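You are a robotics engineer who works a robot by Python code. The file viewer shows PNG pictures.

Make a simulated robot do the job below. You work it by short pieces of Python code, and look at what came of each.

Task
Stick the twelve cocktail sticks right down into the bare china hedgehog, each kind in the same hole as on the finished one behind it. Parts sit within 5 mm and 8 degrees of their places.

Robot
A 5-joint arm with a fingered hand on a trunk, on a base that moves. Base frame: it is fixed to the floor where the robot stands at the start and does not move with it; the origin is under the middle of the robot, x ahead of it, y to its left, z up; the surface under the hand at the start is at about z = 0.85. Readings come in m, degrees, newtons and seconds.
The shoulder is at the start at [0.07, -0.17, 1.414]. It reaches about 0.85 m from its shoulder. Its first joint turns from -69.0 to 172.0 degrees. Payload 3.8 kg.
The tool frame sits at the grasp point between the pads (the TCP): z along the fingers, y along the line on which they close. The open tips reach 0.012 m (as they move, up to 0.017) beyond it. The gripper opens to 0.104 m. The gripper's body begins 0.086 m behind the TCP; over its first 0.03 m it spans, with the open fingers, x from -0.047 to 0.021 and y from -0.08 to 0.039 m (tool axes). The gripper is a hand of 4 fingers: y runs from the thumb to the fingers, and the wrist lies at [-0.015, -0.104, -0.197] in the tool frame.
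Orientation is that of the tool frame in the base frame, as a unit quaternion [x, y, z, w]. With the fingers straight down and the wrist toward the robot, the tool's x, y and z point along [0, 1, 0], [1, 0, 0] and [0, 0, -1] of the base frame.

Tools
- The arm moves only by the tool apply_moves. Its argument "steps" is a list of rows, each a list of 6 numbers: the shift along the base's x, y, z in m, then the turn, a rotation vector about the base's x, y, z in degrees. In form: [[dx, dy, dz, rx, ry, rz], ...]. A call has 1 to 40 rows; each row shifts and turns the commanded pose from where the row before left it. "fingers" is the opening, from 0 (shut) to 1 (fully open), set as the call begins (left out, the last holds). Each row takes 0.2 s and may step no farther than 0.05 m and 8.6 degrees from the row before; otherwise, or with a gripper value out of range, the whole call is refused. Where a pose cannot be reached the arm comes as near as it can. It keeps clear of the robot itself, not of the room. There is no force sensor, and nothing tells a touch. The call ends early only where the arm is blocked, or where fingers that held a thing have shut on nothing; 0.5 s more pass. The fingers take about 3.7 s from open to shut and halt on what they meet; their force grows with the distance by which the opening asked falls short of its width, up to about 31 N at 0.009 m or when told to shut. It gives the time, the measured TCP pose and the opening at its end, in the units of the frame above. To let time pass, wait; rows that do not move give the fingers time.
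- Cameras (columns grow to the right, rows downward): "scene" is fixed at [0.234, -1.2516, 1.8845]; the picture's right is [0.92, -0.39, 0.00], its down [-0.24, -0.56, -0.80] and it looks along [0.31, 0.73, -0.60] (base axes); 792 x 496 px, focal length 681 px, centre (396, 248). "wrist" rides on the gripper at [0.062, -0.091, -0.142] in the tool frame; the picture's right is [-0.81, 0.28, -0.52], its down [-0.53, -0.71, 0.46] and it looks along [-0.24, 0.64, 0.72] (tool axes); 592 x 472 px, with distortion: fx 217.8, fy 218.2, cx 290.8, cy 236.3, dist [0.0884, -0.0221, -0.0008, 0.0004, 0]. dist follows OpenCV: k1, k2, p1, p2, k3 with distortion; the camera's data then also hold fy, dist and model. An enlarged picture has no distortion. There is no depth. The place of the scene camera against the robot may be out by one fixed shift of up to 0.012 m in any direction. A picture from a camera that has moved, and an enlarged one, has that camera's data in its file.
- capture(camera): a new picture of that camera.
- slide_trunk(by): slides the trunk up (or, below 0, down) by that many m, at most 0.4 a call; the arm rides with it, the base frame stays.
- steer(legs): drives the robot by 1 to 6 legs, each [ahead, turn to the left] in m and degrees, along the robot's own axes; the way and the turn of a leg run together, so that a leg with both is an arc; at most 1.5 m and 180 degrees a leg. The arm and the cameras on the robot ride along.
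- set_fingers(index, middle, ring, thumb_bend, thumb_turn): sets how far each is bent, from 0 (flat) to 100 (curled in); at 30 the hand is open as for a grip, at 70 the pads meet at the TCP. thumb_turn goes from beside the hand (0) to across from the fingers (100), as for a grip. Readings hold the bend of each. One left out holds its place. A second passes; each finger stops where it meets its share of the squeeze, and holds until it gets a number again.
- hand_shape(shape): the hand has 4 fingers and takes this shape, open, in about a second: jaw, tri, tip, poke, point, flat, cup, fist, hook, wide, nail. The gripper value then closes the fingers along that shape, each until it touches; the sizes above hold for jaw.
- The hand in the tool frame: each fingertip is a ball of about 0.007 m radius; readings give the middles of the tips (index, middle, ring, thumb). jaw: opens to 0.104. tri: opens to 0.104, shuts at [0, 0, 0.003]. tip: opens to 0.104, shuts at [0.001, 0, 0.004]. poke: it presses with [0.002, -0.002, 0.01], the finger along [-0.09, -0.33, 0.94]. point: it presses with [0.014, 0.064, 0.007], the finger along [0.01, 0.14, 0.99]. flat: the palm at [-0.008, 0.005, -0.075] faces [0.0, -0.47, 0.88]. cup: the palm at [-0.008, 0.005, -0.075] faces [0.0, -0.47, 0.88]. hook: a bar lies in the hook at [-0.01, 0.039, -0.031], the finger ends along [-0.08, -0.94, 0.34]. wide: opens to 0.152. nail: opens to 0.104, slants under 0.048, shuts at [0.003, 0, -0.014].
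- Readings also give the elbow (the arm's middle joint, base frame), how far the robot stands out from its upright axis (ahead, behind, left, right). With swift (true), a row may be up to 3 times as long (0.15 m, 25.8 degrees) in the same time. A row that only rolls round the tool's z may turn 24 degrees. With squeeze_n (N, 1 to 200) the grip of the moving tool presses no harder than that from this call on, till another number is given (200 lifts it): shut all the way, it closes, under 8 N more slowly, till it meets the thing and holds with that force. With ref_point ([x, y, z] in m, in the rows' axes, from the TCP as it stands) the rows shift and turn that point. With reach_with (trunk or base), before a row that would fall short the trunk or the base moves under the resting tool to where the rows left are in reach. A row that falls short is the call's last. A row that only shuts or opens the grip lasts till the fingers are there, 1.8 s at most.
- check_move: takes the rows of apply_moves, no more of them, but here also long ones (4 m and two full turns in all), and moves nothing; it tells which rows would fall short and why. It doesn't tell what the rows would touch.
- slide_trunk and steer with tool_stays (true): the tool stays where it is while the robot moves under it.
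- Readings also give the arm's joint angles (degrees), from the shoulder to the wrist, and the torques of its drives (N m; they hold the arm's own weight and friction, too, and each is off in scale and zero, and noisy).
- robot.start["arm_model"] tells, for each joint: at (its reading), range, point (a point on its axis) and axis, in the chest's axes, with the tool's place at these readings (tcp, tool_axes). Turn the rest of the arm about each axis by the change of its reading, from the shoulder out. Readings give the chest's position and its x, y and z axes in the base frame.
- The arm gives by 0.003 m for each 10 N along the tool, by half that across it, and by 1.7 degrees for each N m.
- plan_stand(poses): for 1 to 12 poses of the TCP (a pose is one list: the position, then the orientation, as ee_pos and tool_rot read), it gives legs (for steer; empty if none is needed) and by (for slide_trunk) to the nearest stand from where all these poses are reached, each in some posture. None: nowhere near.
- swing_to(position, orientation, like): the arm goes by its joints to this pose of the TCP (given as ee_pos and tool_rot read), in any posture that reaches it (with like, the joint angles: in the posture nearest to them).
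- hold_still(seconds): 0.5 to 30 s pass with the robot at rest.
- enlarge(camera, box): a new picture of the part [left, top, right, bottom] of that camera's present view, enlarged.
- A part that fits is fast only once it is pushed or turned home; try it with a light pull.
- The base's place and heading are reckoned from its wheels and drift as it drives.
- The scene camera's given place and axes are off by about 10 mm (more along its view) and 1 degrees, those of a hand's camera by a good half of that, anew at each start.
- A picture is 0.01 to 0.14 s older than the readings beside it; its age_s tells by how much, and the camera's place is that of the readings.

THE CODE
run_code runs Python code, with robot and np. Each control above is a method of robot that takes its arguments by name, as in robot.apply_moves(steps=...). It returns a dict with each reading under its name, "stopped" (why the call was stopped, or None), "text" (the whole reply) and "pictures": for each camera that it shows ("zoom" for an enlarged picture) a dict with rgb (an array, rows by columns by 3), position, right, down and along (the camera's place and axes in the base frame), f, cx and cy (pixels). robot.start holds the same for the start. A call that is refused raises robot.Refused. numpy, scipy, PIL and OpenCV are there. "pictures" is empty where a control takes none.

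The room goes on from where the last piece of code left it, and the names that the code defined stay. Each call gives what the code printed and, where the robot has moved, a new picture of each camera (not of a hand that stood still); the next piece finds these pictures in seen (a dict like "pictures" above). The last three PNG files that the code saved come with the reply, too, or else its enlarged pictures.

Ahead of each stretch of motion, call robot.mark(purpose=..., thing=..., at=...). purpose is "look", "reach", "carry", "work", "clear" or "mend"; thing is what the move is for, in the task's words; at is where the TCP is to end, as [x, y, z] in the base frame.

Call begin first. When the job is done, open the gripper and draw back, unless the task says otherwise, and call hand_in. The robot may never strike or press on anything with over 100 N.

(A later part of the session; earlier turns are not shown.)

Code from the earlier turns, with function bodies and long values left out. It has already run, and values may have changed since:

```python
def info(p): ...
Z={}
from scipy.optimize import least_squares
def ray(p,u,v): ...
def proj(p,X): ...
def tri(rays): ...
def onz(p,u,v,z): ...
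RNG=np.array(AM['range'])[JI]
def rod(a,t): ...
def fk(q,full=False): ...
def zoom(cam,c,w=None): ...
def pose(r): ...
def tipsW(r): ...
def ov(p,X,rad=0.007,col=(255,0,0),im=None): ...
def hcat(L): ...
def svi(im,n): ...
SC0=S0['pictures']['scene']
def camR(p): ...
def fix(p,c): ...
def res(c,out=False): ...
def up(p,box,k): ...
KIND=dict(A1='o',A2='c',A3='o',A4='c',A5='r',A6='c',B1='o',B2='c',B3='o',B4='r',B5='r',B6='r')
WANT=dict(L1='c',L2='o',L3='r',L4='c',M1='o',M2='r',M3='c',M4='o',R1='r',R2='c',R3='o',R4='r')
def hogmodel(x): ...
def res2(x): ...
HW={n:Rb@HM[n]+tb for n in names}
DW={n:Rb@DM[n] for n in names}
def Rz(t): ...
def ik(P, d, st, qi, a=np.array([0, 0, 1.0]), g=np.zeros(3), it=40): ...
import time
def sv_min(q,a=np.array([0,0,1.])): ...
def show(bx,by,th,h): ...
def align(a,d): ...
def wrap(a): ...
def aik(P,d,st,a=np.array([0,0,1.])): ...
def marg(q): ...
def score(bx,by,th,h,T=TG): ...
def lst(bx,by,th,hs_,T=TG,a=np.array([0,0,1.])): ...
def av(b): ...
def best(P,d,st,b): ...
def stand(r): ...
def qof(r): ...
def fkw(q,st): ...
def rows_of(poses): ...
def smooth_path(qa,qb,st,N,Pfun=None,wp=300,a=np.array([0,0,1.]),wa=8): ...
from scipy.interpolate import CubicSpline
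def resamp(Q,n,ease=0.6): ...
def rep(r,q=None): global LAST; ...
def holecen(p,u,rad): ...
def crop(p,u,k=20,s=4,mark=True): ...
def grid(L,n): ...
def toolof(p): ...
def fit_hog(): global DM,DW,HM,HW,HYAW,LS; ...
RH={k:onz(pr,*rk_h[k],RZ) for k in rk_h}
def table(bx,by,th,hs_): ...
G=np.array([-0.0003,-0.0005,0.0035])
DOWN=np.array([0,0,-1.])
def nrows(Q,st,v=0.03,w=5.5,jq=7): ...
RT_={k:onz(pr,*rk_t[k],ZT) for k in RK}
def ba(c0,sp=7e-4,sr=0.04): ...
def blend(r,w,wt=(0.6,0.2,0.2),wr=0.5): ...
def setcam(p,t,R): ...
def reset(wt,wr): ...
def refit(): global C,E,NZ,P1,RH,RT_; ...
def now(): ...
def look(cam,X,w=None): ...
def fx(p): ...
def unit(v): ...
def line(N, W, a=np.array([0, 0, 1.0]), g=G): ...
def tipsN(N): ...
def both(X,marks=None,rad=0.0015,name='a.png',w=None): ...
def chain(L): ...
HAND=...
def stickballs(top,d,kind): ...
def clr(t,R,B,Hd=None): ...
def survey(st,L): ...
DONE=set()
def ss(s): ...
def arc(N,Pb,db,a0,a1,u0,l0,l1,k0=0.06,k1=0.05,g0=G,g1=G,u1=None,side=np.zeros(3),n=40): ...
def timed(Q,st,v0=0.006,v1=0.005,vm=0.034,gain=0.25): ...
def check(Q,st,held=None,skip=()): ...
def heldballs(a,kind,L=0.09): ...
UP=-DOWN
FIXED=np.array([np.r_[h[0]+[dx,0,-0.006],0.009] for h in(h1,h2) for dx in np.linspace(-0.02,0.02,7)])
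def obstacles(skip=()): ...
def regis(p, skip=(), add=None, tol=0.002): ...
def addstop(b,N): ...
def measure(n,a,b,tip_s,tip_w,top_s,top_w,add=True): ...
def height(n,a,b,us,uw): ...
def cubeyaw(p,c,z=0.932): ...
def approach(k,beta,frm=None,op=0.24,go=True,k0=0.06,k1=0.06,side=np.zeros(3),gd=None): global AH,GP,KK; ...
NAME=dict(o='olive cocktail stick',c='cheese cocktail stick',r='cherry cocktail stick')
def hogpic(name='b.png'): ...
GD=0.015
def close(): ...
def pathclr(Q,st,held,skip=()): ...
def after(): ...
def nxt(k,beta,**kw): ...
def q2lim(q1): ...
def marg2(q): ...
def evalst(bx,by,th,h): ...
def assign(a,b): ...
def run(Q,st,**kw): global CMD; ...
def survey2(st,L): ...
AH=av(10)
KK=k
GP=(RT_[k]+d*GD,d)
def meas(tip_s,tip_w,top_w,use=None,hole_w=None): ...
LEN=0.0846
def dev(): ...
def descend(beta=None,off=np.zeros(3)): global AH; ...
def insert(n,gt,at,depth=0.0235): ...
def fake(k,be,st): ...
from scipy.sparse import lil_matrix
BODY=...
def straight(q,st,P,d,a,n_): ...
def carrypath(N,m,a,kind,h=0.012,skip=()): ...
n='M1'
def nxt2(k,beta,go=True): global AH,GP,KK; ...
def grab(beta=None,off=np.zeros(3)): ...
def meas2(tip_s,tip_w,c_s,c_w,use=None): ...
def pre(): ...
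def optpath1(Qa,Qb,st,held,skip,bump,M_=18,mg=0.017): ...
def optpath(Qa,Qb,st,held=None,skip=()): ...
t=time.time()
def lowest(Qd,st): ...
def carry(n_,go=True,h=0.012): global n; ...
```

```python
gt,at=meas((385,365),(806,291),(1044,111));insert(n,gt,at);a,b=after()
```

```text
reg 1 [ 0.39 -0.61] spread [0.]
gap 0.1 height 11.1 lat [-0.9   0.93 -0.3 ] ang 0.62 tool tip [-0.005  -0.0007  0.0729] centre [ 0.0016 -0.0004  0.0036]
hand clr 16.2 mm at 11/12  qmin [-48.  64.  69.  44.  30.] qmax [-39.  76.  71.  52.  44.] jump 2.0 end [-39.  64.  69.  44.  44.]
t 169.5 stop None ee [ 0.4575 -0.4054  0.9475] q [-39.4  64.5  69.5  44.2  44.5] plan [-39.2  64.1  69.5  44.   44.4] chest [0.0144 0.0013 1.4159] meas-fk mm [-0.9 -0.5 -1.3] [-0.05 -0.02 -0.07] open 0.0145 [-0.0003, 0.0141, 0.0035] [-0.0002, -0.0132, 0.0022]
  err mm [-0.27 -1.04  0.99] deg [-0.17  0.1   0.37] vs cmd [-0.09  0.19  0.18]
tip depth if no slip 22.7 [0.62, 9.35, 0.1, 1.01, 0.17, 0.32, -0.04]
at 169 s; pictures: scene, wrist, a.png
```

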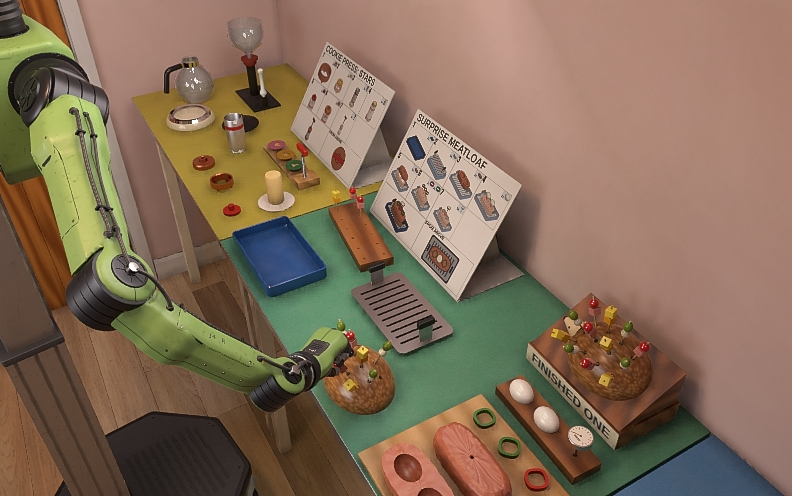

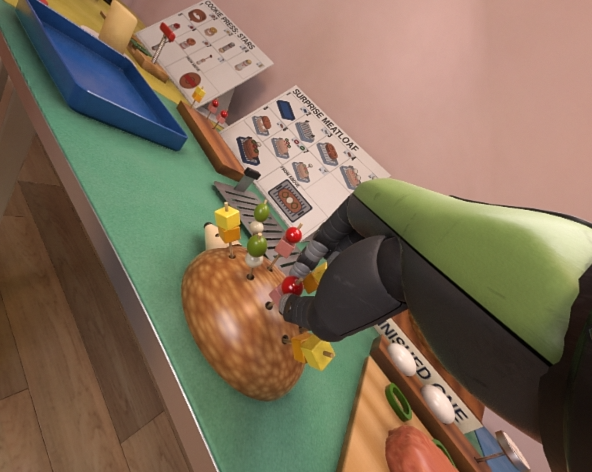

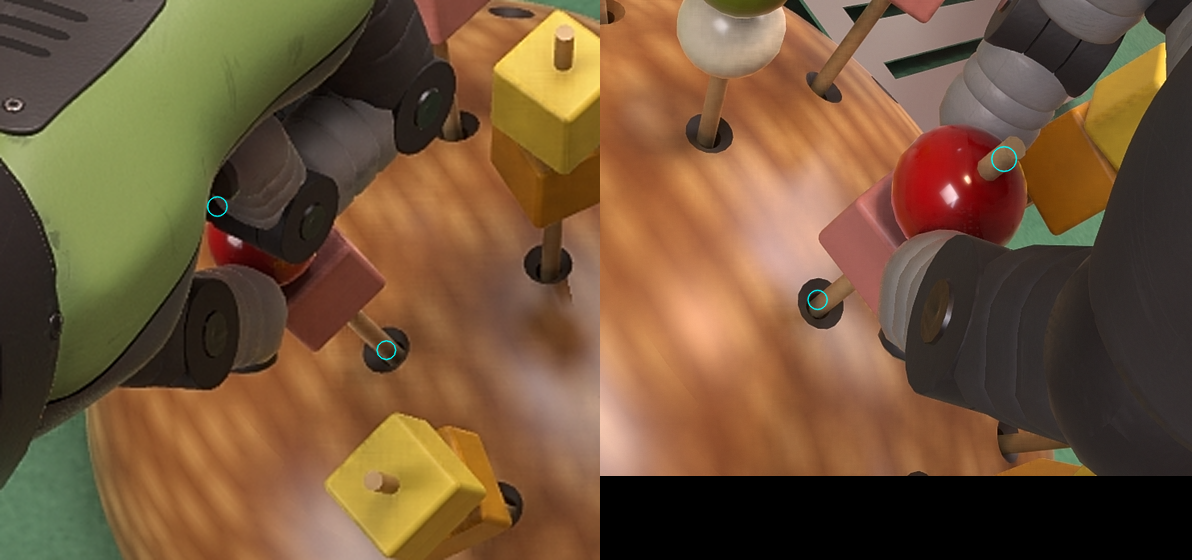

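```python
nxt2('A6',-10)
```

```text
t 170.8 stop None ee [ 0.4591 -0.4054  0.9472] q [-39.5  64.5  69.6  44.1  44.4] plan None chest [0.0155 0.0014 1.4151] meas-fk mm [ 0.5 -1.   0.1] [-0.03  0.14  0.05] open 0.0261 [-0.0001, 0.0194, 0.0042] [-0.0001, -0.0201, 0.0015]
  (0, 0, 0.12) 1110 0.0163
hand clr 15.7 mm at 1/68  qmin [-50. -13.  53. -60.  -3.] qmax [ 39.  80. 101.  56.  44.] jump 3.6 end [ 39. -13.  53. -59.  -3.]
A6 -10 [ 39. -12.  46. -52.  -2.] yaw 24 clr 0.0075
0.016304560650091015 33 every row is in reach
t 177.8 stop None ee [0.6568 0.1824 0.9593] q [ 38.8 -12.7  53.2 -59.5  -2.2] plan [ 38.6 -12.8  53.  -59.1  -2.5] chest [0.0147 0.0025 1.4135] meas-fk mm [ 2.1 -0.7 -0.1] [ 0.03  0.01 -0.02] open 0.0244 [-0.0001, 0.0194, 0.0042] [-0.0003, -0.0211, 0.003]
  err mm [0.73 0.07 0.78] deg [ 0.    0.16 -0.26] vs cmd [ 0.95  0.82 -0.04]
at 178 s; pictures: scene, wrist, a.png, b.png
```

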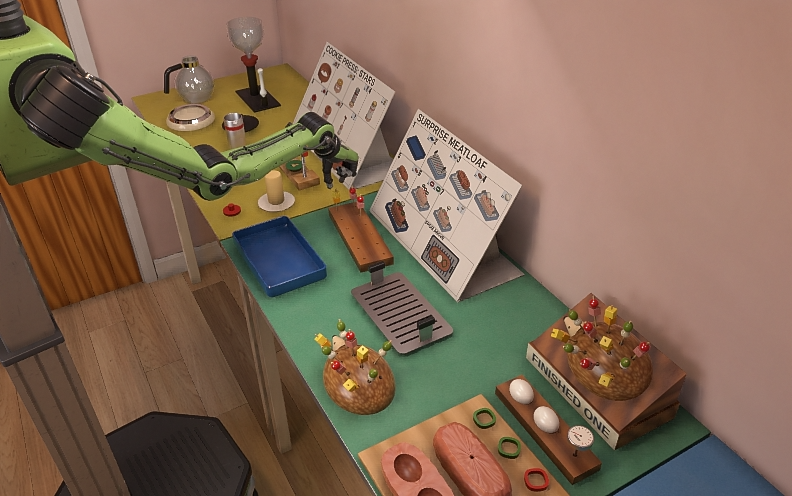

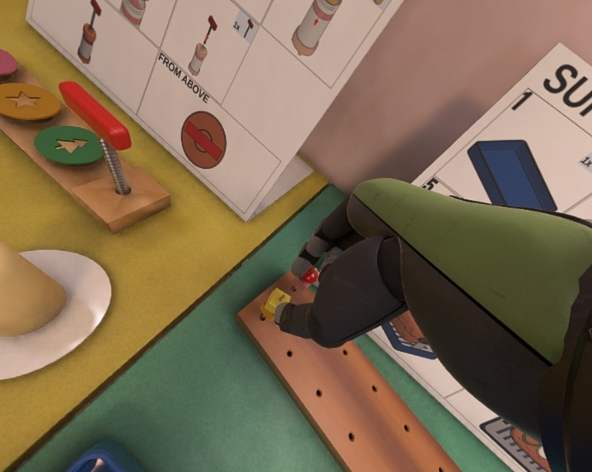

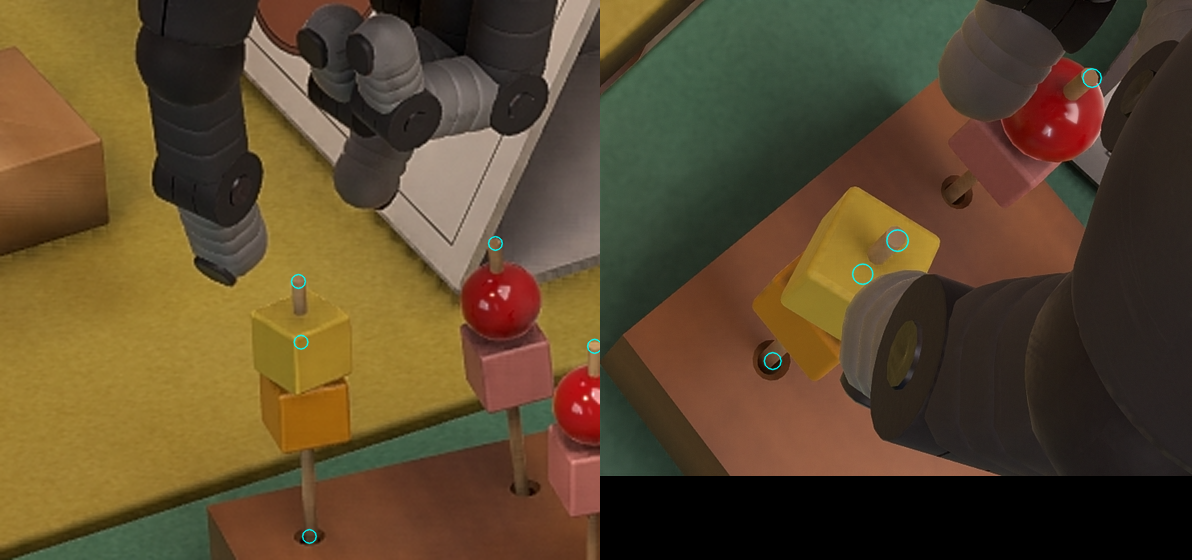

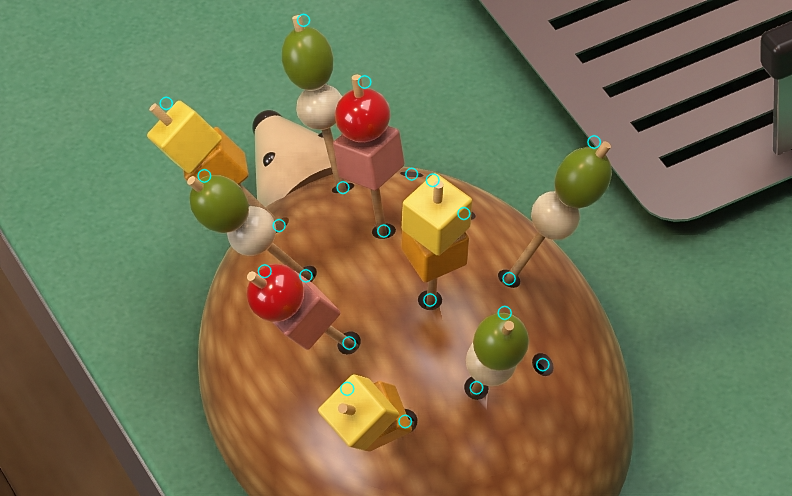

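```python
if grab():
    NG=now();ag,bg=both(RT_[KK]+DOWN*0.025,[RT_[KK],RH[KK]],name='c.png');a,b=carry('R2')
```

```text
hand clr 7.4 mm at 5/6  qmin [ 39. -13.  46. -60.  -2.] qmax [ 39. -12.  53. -52.  -2.] jump 1.9 end [ 39. -12.  46. -52.  -2.]
t 179.2 stop None ee [0.6543 0.1808 0.9275] q [ 39.  -12.2  46.4 -52.7  -1.8] plan [ 39.  -12.2  46.3 -52.5  -1.7] chest [0.0148 0.0026 1.4135] meas-fk mm [ 1.1 -0.7  0.3] [ 0.02 -0.    0.11] open 0.0244 [-0.0001, 0.0194, 0.0042] [-0.0003, -0.0211, 0.003]
  err mm [-0.42 -0.28  0.31] deg [-0.04  0.11  0.08] vs cmd [0.52 0.55 0.27]
item in tool - G [-0.2 -0.1  0.4] yaw 25
t 180.5 stop None ee [0.654  0.1806 0.9273] q [ 38.9 -12.2  46.4 -52.7  -1.8] plan None chest [0.0148 0.0025 1.4135] meas-fk mm [ 1.6 -0.7  1.1] [ 0.04 -0.1   0.11] open 0.0126 [0.0004, 0.0139, 0.0038] [-0.0001, -0.0138, 0.0031]
  (0, 0, 0.13) 477 0.0228
  (-0.07, 0, 0.08) 479 0.0228
  (0.06, 0, 0.08) 489 0.0228
hand clr 7.7 mm at 0/68 stick clr 23.4 at 39 qmin [  17.  -13.   46. -102.   -3.] qmax [ 39.  34.  85. -53.  53.] jump 1.4 end [  17.   34.   83. -101.   53.]
tip path [[0.649, 0.178, 0.854], [0.649, 0.178, 0.876], [0.647, 0.161, 0.898], [0.64, 0.113, 0.909], [0.629, 0.052, 0.913], [0.616, -0.014, 0.916], [0.602, -0.083, 0.919], [0.589, -0.151, 0.922], [0.576, -0.217, 0.925], [0.564, -0.279, 0.927], [0.551, -0.33, 0.926], [0.54, -0.356, 0.916]]
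0.02283500927034681 0.039758310226371545 0.9482252447968429 25 every row is in reach
t 186.4 stop None ee [ 0.5702 -0.3443  0.9796] q [  17.2   33.9   83.2 -100.9   52.7] plan [  17.2   34.    83.  -100.7   52.8] chest [0.0148 0.0023 1.4135] meas-fk mm [-0.3 -0.5  0.6] [ 0.03  0.05 -0.03] open 0.0126 [0.0004, 0.0139, 0.0038] [-0.0001, -0.0138, 0.0031]
  err mm [-0.37  1.13  0.48] deg [-0.04  0.04  0.2 ] vs cmd [-0.42  1.41  0.09]
expected tip [227. 455.] [825. 314.]
at 186 s; pictures: scene, wrist, c.png, a.png
```

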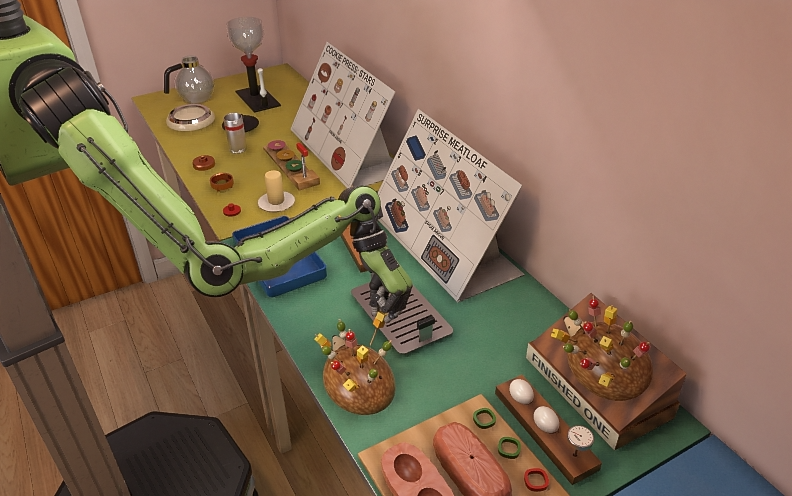

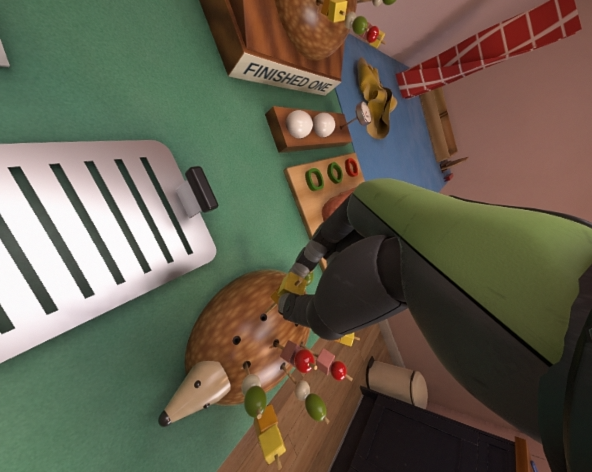

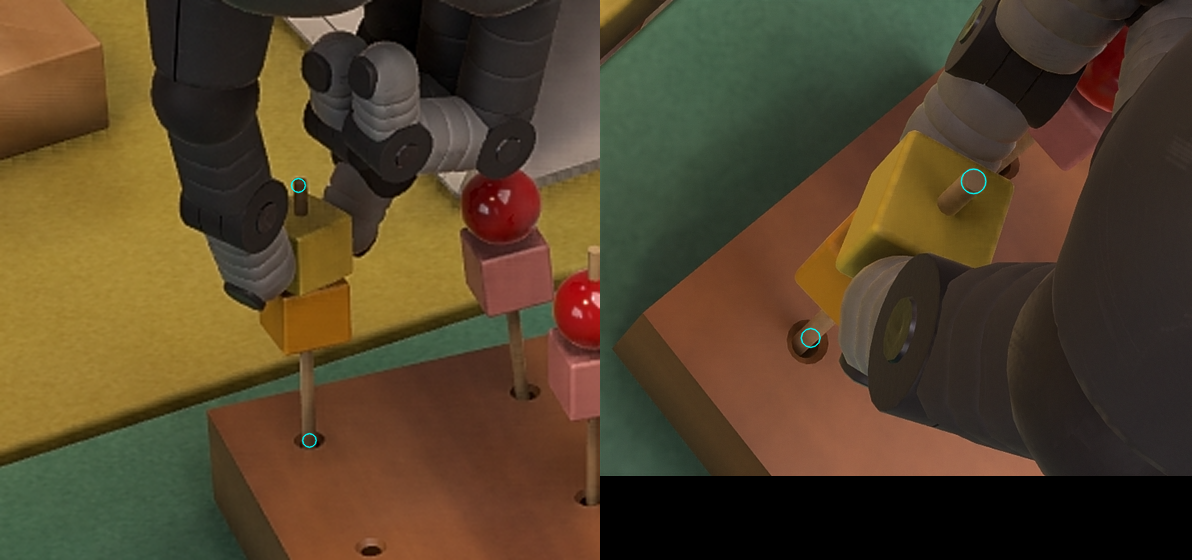

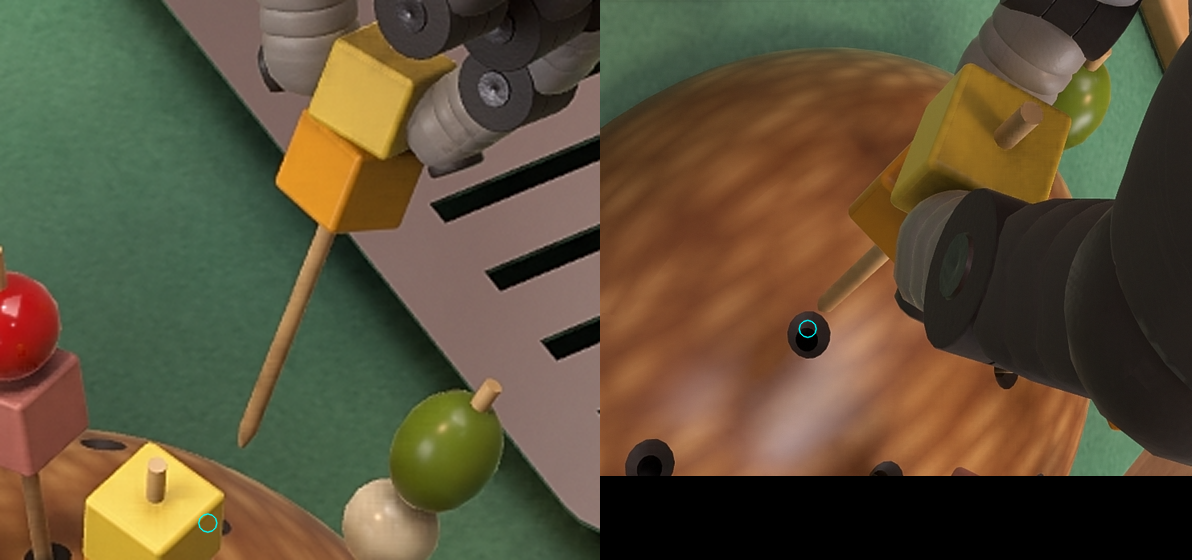

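```python
gt,at=meas((241,447),(821,308),(1032,113));insert(n,gt,at);a,b=after()
```

```text
reg 1 [0.2  1.14] spread [0.]
gap 0.04 height 14.0 lat [ 1.33  1.21 -0.89] ang 0.74 tool tip [-0.0096  0.001   0.0708] centre [0.0015 0.0011 0.0021]
hand clr 8.5 mm at 11/12  qmin [  13.   33.   82. -101.   52.] qmax [ 17.  34.  83. -97.  54.] jump 0.6 end [ 13.  33.  82. -97.  54.]
t 188.9 stop None ee [ 0.5534 -0.3512  0.9485] q [ 13.   33.7  82.5 -96.9  54.3] plan [ 13.2  33.5  82.1 -96.9  54.3] chest [0.0148 0.0024 1.4135] meas-fk mm [ 0.9 -0.4  0.6] [ 0.03 -0.02  0.08] open 0.0129 [0.0004, 0.0139, 0.0038] [0.001, -0.0122, 0.003]
  err mm [ 0.08 -0.71  1.57] deg [-0.21 -0.19  0.2 ] vs cmd [-0.34  0.71  1.65]
tip depth if no slip 22.1 [7.87, 7.99, 0.16, 4.76, 0.16, -0.09, -0.01]
at 189 s; pictures: scene, wrist, a.png
```

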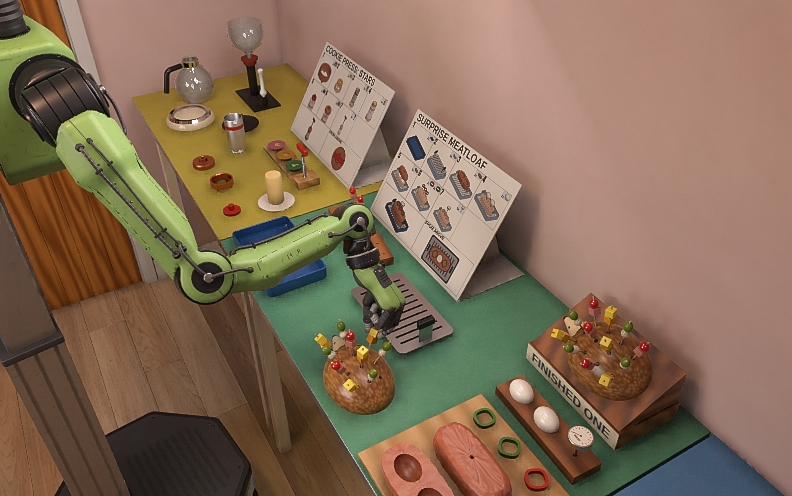

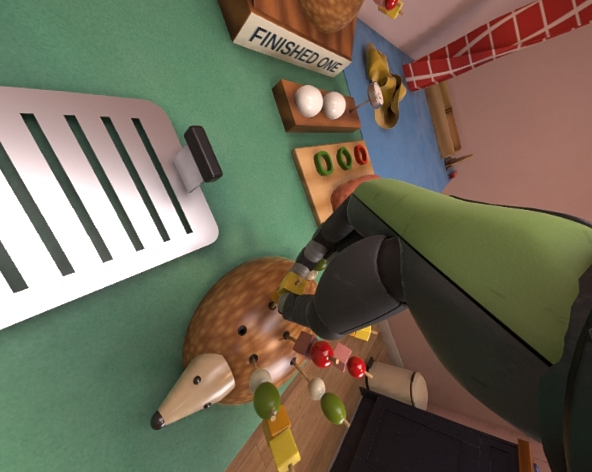

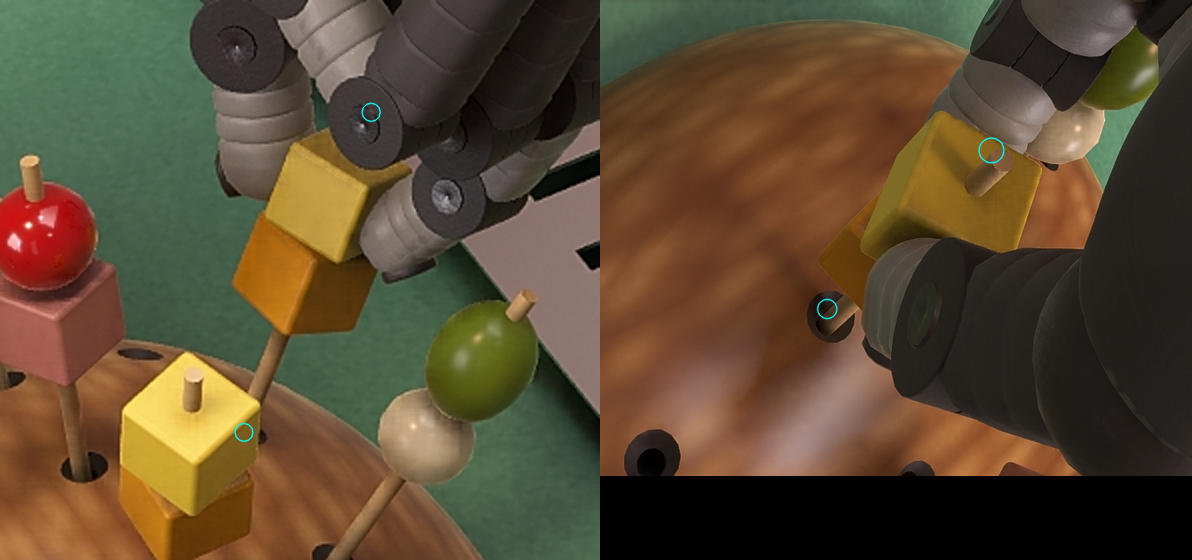

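```python
sc=fx(SC0);N=now();DONE.add('R2')
def card(u0,u1):
    A=onz(sc,*u0,0.852);B=onz(sc,*u1,0.852);e=unit(B-A);back=np.array([e[1],-e[0],0]);upv=back*np.sin(np.radians(28))+UP*np.cos(np.radians(28));print(A,B)
    return np.array([np.r_[A+(B-A)*s+upv*h,0.002] for s in np.linspace(0,1,45) for h in np.arange(0,0.31,0.01)])
CARDS=np.vstack([card((459,302),(371,208)),card((349,188),(290,129))])
for k,be in[('B5',12),('B6',29)]:
    F=fake(k,be,N['st']);print('cards',clr(*fkw(F['q'],N['st']),CARDS))
survey(N['st'],[('R1',12),('R4',29)])
nxt2('B5',12)
```

```text
[ 0.7957 -0.2475  0.852 ] [0.7489 0.1844 0.852 ]
[0.7279 0.3028 0.852 ] [0.6715 0.7133 0.852 ]
B5 12 [ 45.  -9.  36. -45. -26.] yaw 42 clr 0.0166
cards 0.054147123455082755
B6 29 [ 39. -14.  42. -35. -61.] yaw 69 clr 0.0112
cards 0.0624971456786626
R1 12 [ 10.  27.  88. -89. -10.] [ 15.  27.  90. -95. -13.] yaw 4 {}
R4 29 [ 39.  36.  32. -84.  10.] [ 44.  38.  30. -84.   5.] yaw -41 {}
t 190.2 stop None ee [ 0.5531 -0.3518  0.9469] q [ 13.   33.6  82.4 -96.8  54.3] plan None chest [0.0148 0.0023 1.4135] meas-fk mm [ 0.7 -1.6 -0. ] [-0.01  0.1  -0.07] open 0.0251 [0.0002, 0.0192, 0.004] [-0.0006, -0.0206, 0.0029]
  (0, 0, 0.12) 435 0.0141
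hand clr 8.1 mm at 0/68  qmin [  13.   -9.   45. -101.  -27.] qmax [ 44.  34.  83. -54.  54.] jump 1.8 end [ 44.  -9.  45. -54. -27.]
B5 12 [ 45.  -9.  36. -46. -27.] yaw 42 clr 0.0166
0.014060015653650153 25 every row is in reach
t 196.1 stop None ee [0.7045 0.1331 0.9577] q [ 43.4  -9.   45.8 -53.6 -26.8] plan [ 43.7  -9.   45.3 -53.6 -27.1] chest [0.0149 0.0025 1.4135] meas-fk mm [ 1.6 -1.2 -1.1] [-0.06  0.14 -0.04] open 0.026 [0.0002, 0.0192, 0.004] [-0.0006, -0.0206, 0.0029]
  err mm [-0.24  0.61 -0.01] deg [ 0.27 -0.12 -0.28] vs cmd [-0.51  1.37  0.1 ]
at 196 s; pictures: scene, wrist, a.png, b.png
```

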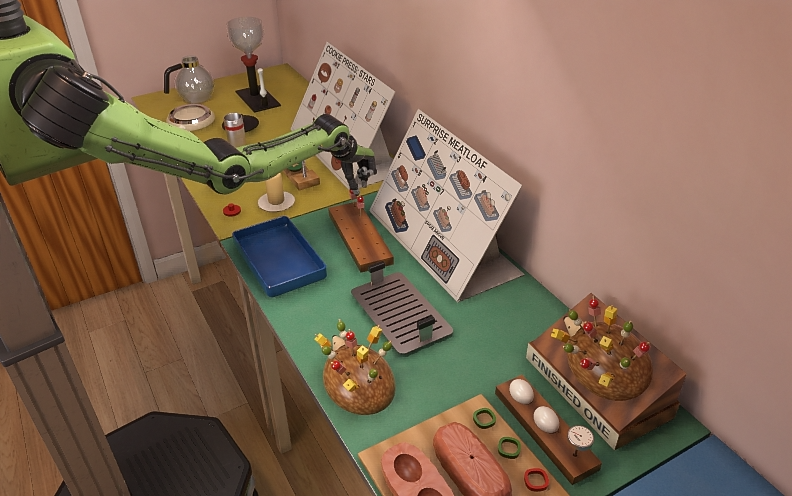

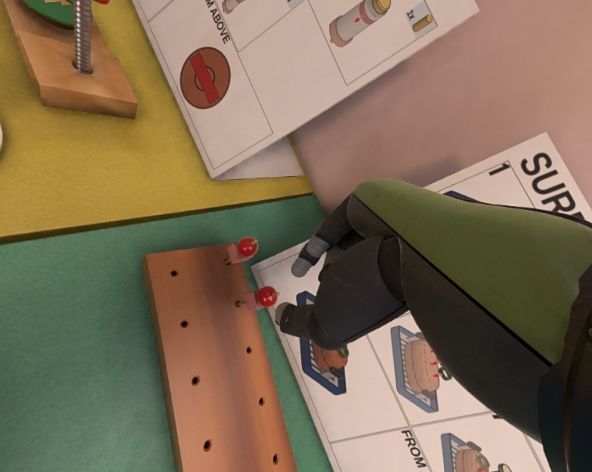

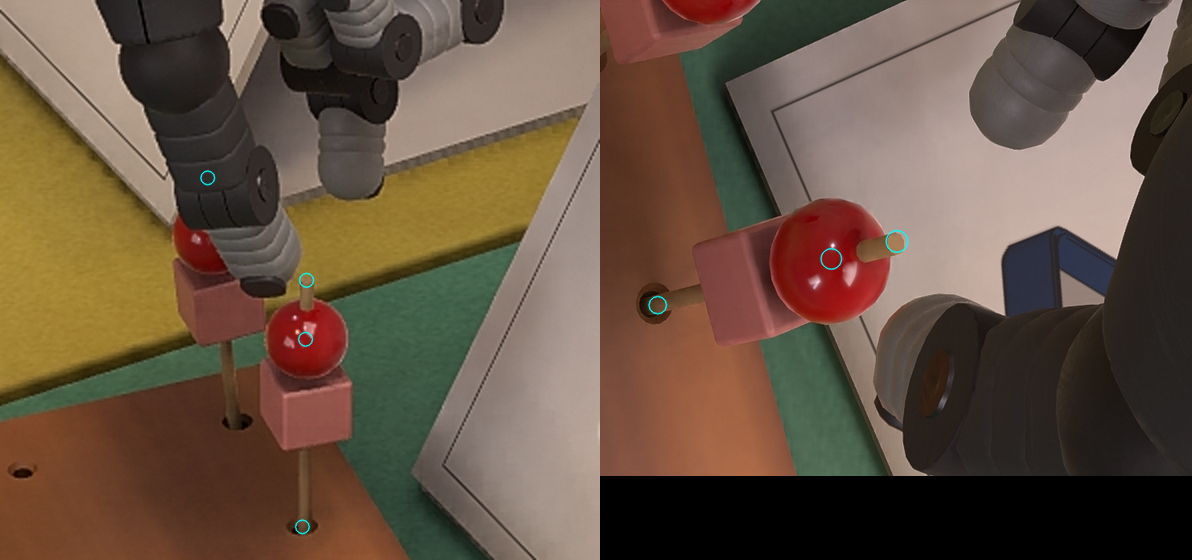

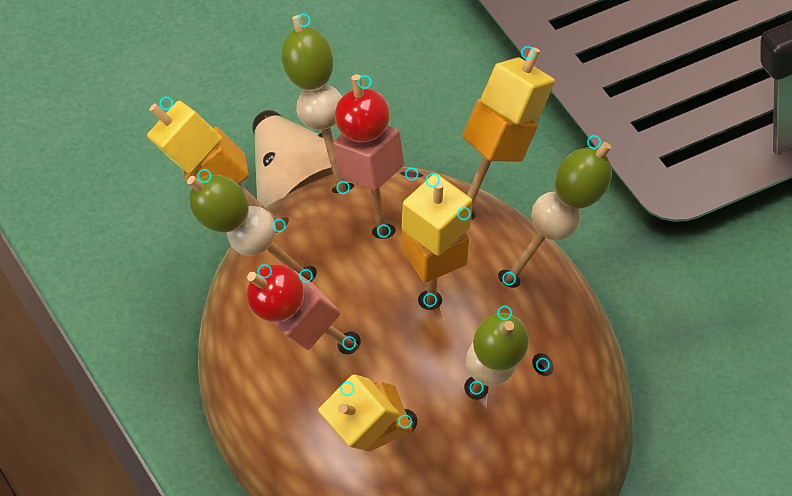

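```python
if grab():
    NG=now();ag,bg=both(RT_[KK]+DOWN*0.025,[RT_[KK],RH[KK]],name='c.png');a,b=carry('R1')
```

```text
hand clr 16.1 mm at 5/6  qmin [ 43.  -9.  36. -54. -27.] qmax [ 45.  -9.  46. -46. -27.] jump 2.5 end [ 45.  -9.  36. -46. -27.]
t 197.6 stop None ee [0.7019 0.1329 0.9265] q [ 45.   -8.7  36.3 -45.7 -26.6] plan [ 45.   -8.8  36.4 -45.9 -26.6] chest [0.0149 0.0026 1.4135] meas-fk mm [-0.  -1.2 -0.6] [0.02 0.03 0.05] open 0.026 [0.0002, 0.0192, 0.004] [-0.0006, -0.0206, 0.0029]
  err mm [ 0.41 -0.41  0.18] deg [ 0.04 -0.15 -0.04] vs cmd [-0.1   0.96  0.29]
item in tool - G [ 0.1 -0.1  0.3] yaw 43
t 198.9 stop None ee [0.7017 0.1332 0.9269] q [ 44.9  -8.7  36.5 -45.8 -26.6] plan None chest [0.0148 0.0025 1.4135] meas-fk mm [ 0.1 -0.6 -0.2] [0.01 0.03 0.06] open 0.0164 [0.0004, 0.0115, 0.0032] [-0.0007, -0.0145, 0.0016]
  (0, 0, 0.13) 366 0.0221
  (-0.07, 0, 0.08) 369 0.0221
  (0.06, 0, 0.08) 368 0.0222
hand clr 16.7 mm at 0/68 stick clr 22.1 at 40 qmin [ 14.  -9.  36. -96. -27.] qmax [ 45.  27.  94. -46. -13.] jump 1.8 end [ 14.  27.  90. -94. -13.]
tip path [[0.699, 0.134, 0.854], [0.699, 0.134, 0.877], [0.696, 0.121, 0.9], [0.687, 0.082, 0.915], [0.675, 0.033, 0.925], [0.659, -0.022, 0.933], [0.641, -0.079, 0.939], [0.62, -0.137, 0.94], [0.596, -0.195, 0.936], [0.571, -0.249, 0.929], [0.548, -0.296, 0.92], [0.532, -0.321, 0.907]]
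0.022099182647604847 0.0474697210078022 0.9458494905985609 23 every row is in reach
t 204.4 stop None ee [ 0.5598 -0.2945  0.966 ] q [ 14.3  26.7  89.7 -94.3 -13.1] plan [ 14.1  26.8  90.  -94.2 -12.8] chest [0.0149 0.0024 1.4135] meas-fk mm [-0.3 -1.   0.1] [-0.04  0.01 -0.09] open 0.0159 [0.0004, 0.0115, 0.0032] [0.0013, -0.0142, 0.0028]
  err mm [ 0.41 -0.2   0.06] deg [-0.05  0.26  0.05] vs cmd [0.04 0.73 0.54]
expected tip [263. 477.] [768. 276.]
at 204 s; pictures: scene, wrist, c.png, a.png
```

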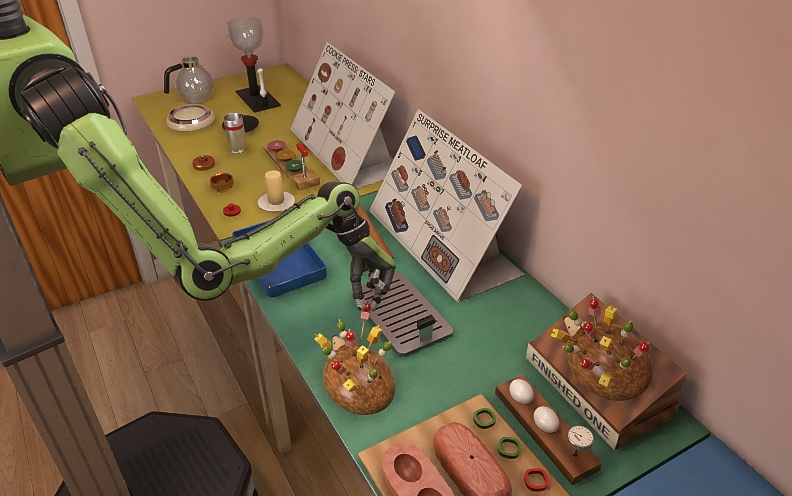

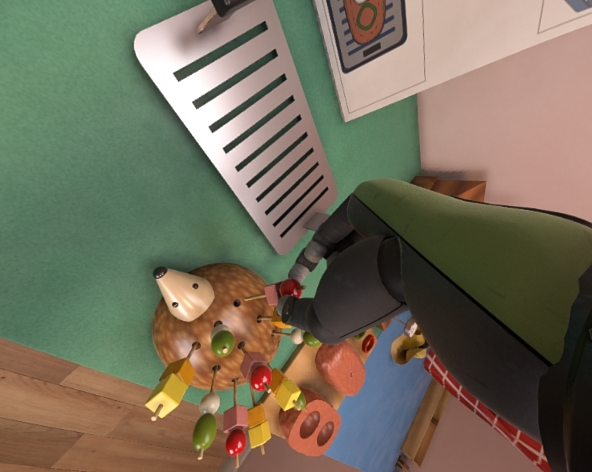

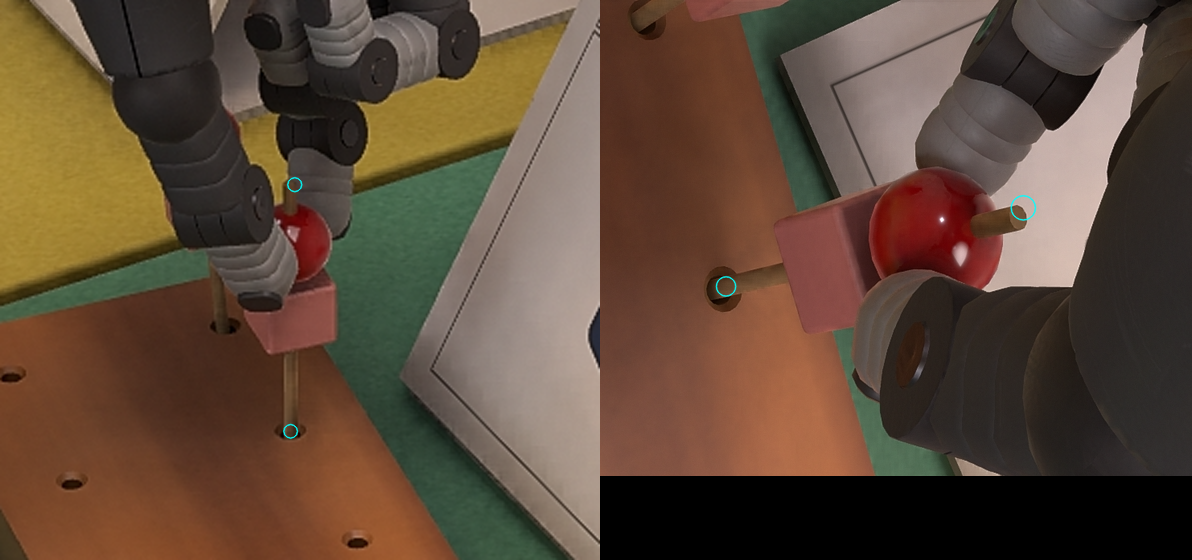

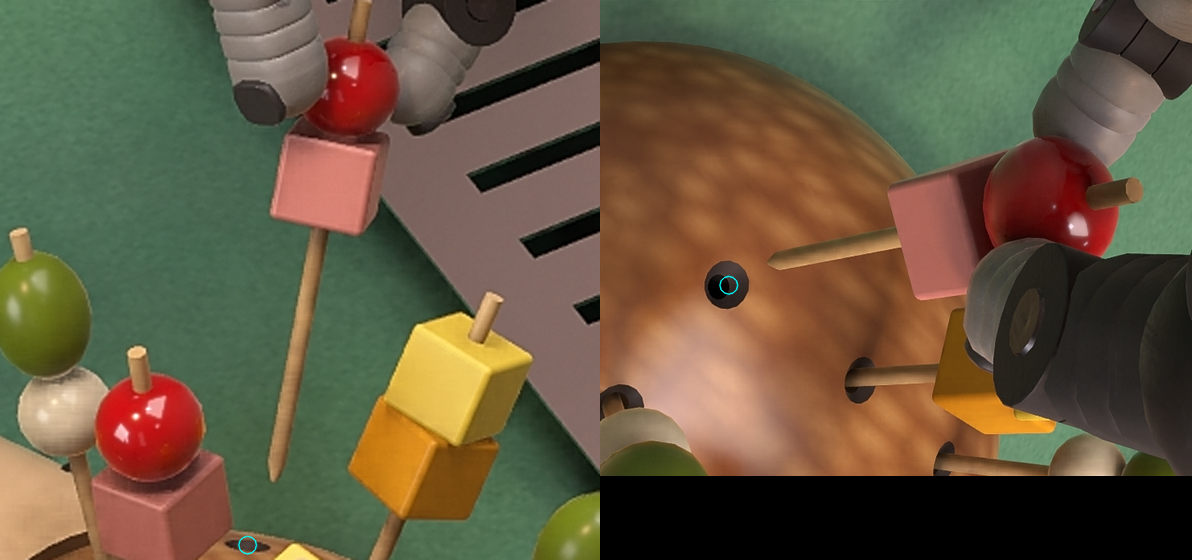

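```python
gt,at=meas((274,482),(767,263),(1135,190));insert(n,gt,at);a,b=after()
```

```text
reg 1 [-0.38 -0.05] spread [0.]
gap 0.34 height 11.1 lat [ 2.18  0.12 -1.11] ang 2.27 tool tip [0.0152 0.0025 0.0725] centre [ 0.0001 -0.0005  0.0047]
hand clr 9.6 mm at 11/12  qmin [ 12.  26.  86. -95. -16.] qmax [ 15.  27.  90. -91. -13.] jump 0.8 end [ 12.  27.  86. -91. -14.]
t 207.0 stop None ee [ 0.5476 -0.3076  0.9372] q [ 12.1  26.8  86.2 -90.6 -13.6] plan [ 12.2  26.8  86.2 -90.9 -13.5] chest [0.0147 0.0025 1.4135] meas-fk mm [ 0.7 -1.2  0.4] [ 0.04 -0.18  0.03] open 0.0152 [0.0006, 0.0133, 0.0039] [0.0013, -0.0142, 0.0028]
  err mm [ 0.46 -0.07 -0.3 ] deg [-0.02 -0.21  0.25] vs cmd [0.5  0.66 0.24]
tip depth if no slip 23.4 [9.43, 5.85, 0.22, 5.26, 0.17, 0.19, -0.01]
at 207 s; pictures: scene, wrist, a.png
```

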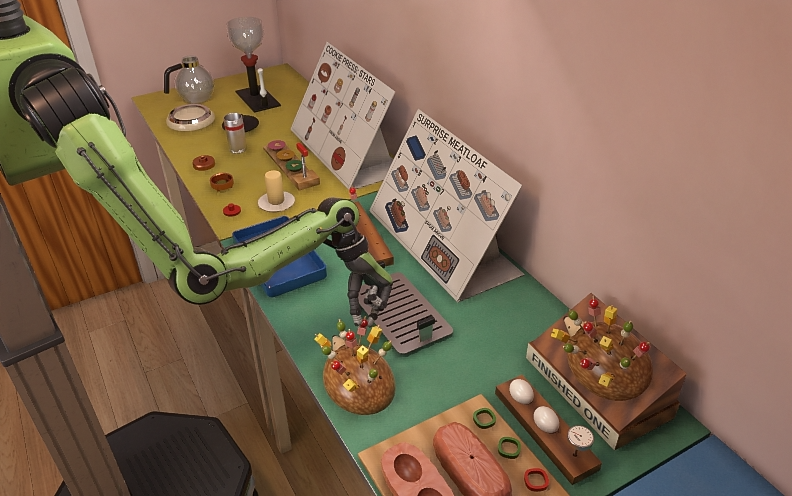

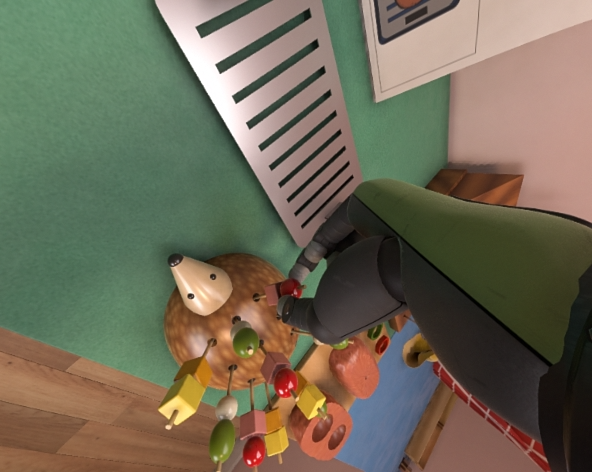

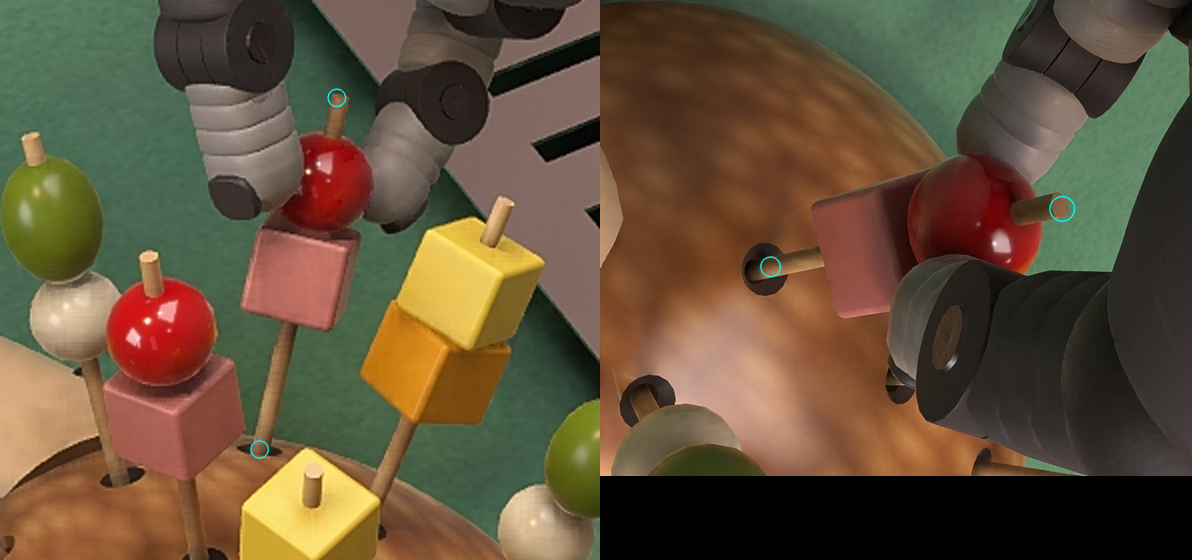

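```python
Z['chk1']=look('wrist',HW['M2']+[-0.01,0,0.04],230)
FIXED=np.vstack([FIXED,CARDS[::7]]);nxt2('B6',29)
```

```text
t 208.3 stop None ee [ 0.5475 -0.308   0.9371] q [ 12.1  26.8  86.3 -90.6 -13.6] plan None chest [0.0148 0.0023 1.4135] meas-fk mm [ 0.3 -1.7 -0.1] [ 0.01 -0.1  -0.01] open 0.027 [0.0014, 0.018, 0.0042] [-0.0003, -0.0192, 0.0022]
  (0, 0, 0.12) 541 0.0172
hand clr 10.0 mm at 0/68  qmin [ 12. -14.  52. -96. -63.] qmax [ 37.  27.  88. -43. -14.] jump 1.5 end [ 37. -14.  52. -43. -63.]
B6 29 [ 39. -14.  42. -35. -61.] yaw 69 clr 0.0657
0.017202363394699646 22 every row is in reach
t 213.4 stop None ee [0.6965 0.1802 0.9586] q [ 36.8 -14.3  51.3 -43.1 -62.5] plan [ 36.6 -14.4  51.7 -43.2 -62.6] chest [0.0149 0.0026 1.4135] meas-fk mm [ 0.8 -0.3  0.9] [0.13 0.02 0.02] open 0.0275 [0.0014, 0.018, 0.0042] [-0.0003, -0.0192, 0.0022]
  err mm [ 0.93 -0.28 -0.56] deg [-0.04  0.06  0.05] vs cmd [ 1.56  0.27 -0.19]
at 213 s; pictures: scene, wrist, a.png, b.png
```

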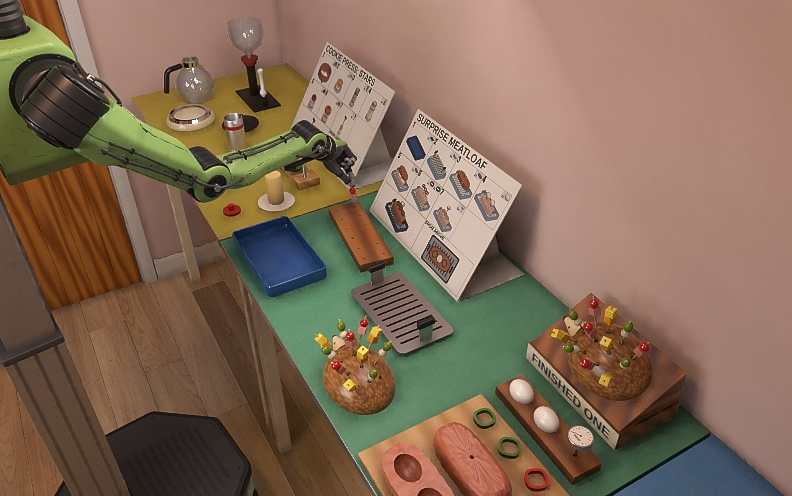

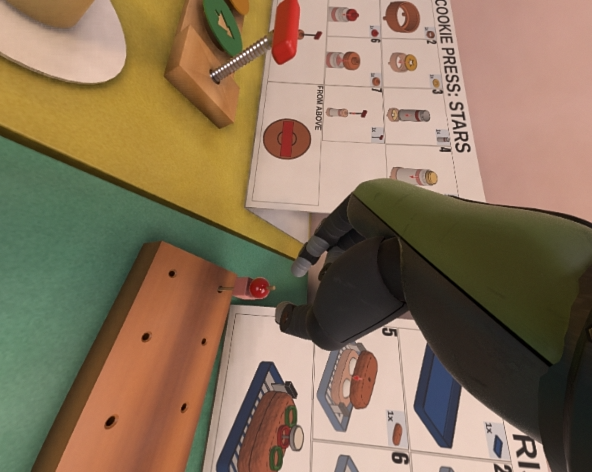

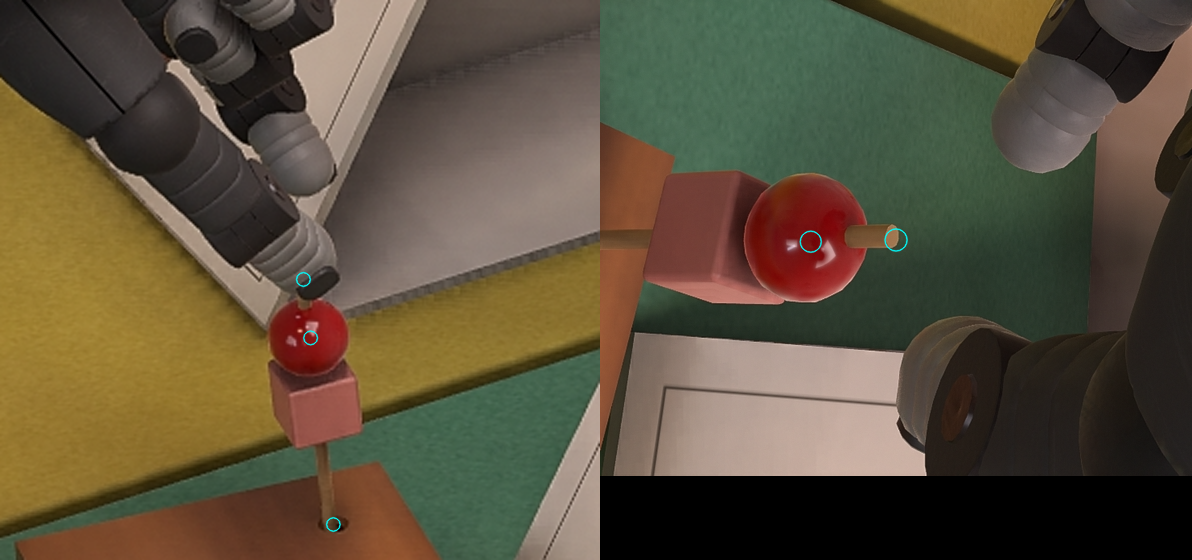

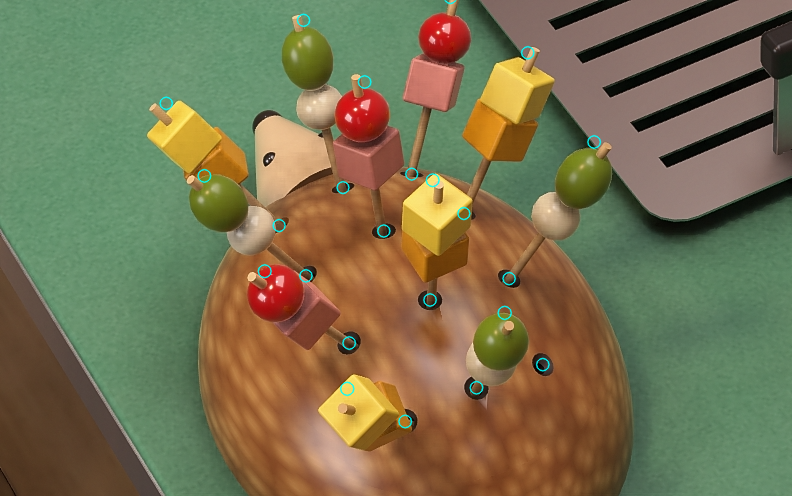

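```python
pw=fx(look('wrist',RT_['B6']));o,dd=ray(pw,206,237);P=GP[0];off=(o+dd*((P-o)@dd)-P)*0.7;print(off)
if grab(None,off):
    NG=now();ag,bg=both(RT_[KK]+DOWN*0.025,[RT_[KK],RH[KK]],name='c.png');a,b=carry('R4')
```

```text
[-0.0004  0.0003 -0.0004]
hand clr 65.1 mm at 5/6  qmin [ 37. -14.  41. -43. -62.] qmax [ 39. -14.  51. -35. -61.] jump 2.7 end [ 39. -14.  41. -35. -61.]
t 214.8 stop None ee [0.6974 0.1805 0.9279] q [ 38.6 -13.7  41.9 -35.3 -61.3] plan [ 38.7 -13.6  41.4 -34.7 -61.2] chest [0.0149 0.0026 1.4135] meas-fk mm [ 1.2 -0.1  0.7] [ 0.02 -0.12  0.04] open 0.0275 [0.0014, 0.018, 0.0042] [-0.0003, -0.0192, 0.0022]
  err mm [-0.44  0.26  1.53] deg [-0.    0.16  0.1 ] vs cmd [1.12 0.53 1.34]
item in tool - G [ 1.  -0.   0.9] yaw 69
t 216.3 stop None ee [0.6972 0.1805 0.9281] q [ 38.6 -13.7  42.  -35.4 -61.4] plan None chest [0.0148 0.0025 1.4135] meas-fk mm [0.9 0.  0.3] [-0.03 -0.05 -0.06] open 0.0176 [0.0006, 0.0125, 0.0029] [0.0009, -0.0152, 0.0018]
  (0, 0, 0.13) 1235 0.0195
  (-0.07, 0, 0.08) 1036 0.0195
  (0.06, 0, 0.08) 788 0.022
hand clr 34.2 mm at 67/68 stick clr 22.0 at 60 qmin [ 37. -14.  29. -84. -62.] qmax [ 53.  37.  58. -35.   6.] jump 1.6 end [ 43.  37.  30. -84.   6.]
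tip path [[0.701, 0.177, 0.855], [0.701, 0.177, 0.878], [0.704, 0.157, 0.9], [0.709, 0.1, 0.912], [0.71, 0.027, 0.921], [0.705, -0.052, 0.928], [0.692, -0.131, 0.933], [0.666, -0.21, 0.933], [0.635, -0.286, 0.929], [0.605, -0.358, 0.922], [0.572, -0.411, 0.915], [0.542, -0.427, 0.907]]
0.02202200821269263 0.03775547637584316 0.9440114657502283 31 every row is in reach
t 223.2 stop None ee [ 0.574  -0.447   0.9637] q [ 42.9  37.2  30.9 -84.5   6.2] plan [ 43.5  37.2  30.5 -84.5   5.8] chest [0.0153 0.0015 1.4149] meas-fk mm [-0.2  0.5 -1.3] [ 0.01 -0.13 -0.1 ] open 0.0169 [0.0006, 0.0125, 0.0029] [0.0011, -0.0152, 0.001]
  err mm [-1.63 -0.94 -1.05] deg [-0.27  0.07 -0.19] vs cmd [-0.54 -0.52  0.69]
expected tip [170. 404.] [721. 248.]
at 223 s; pictures: scene, wrist, c.png, a.png
```

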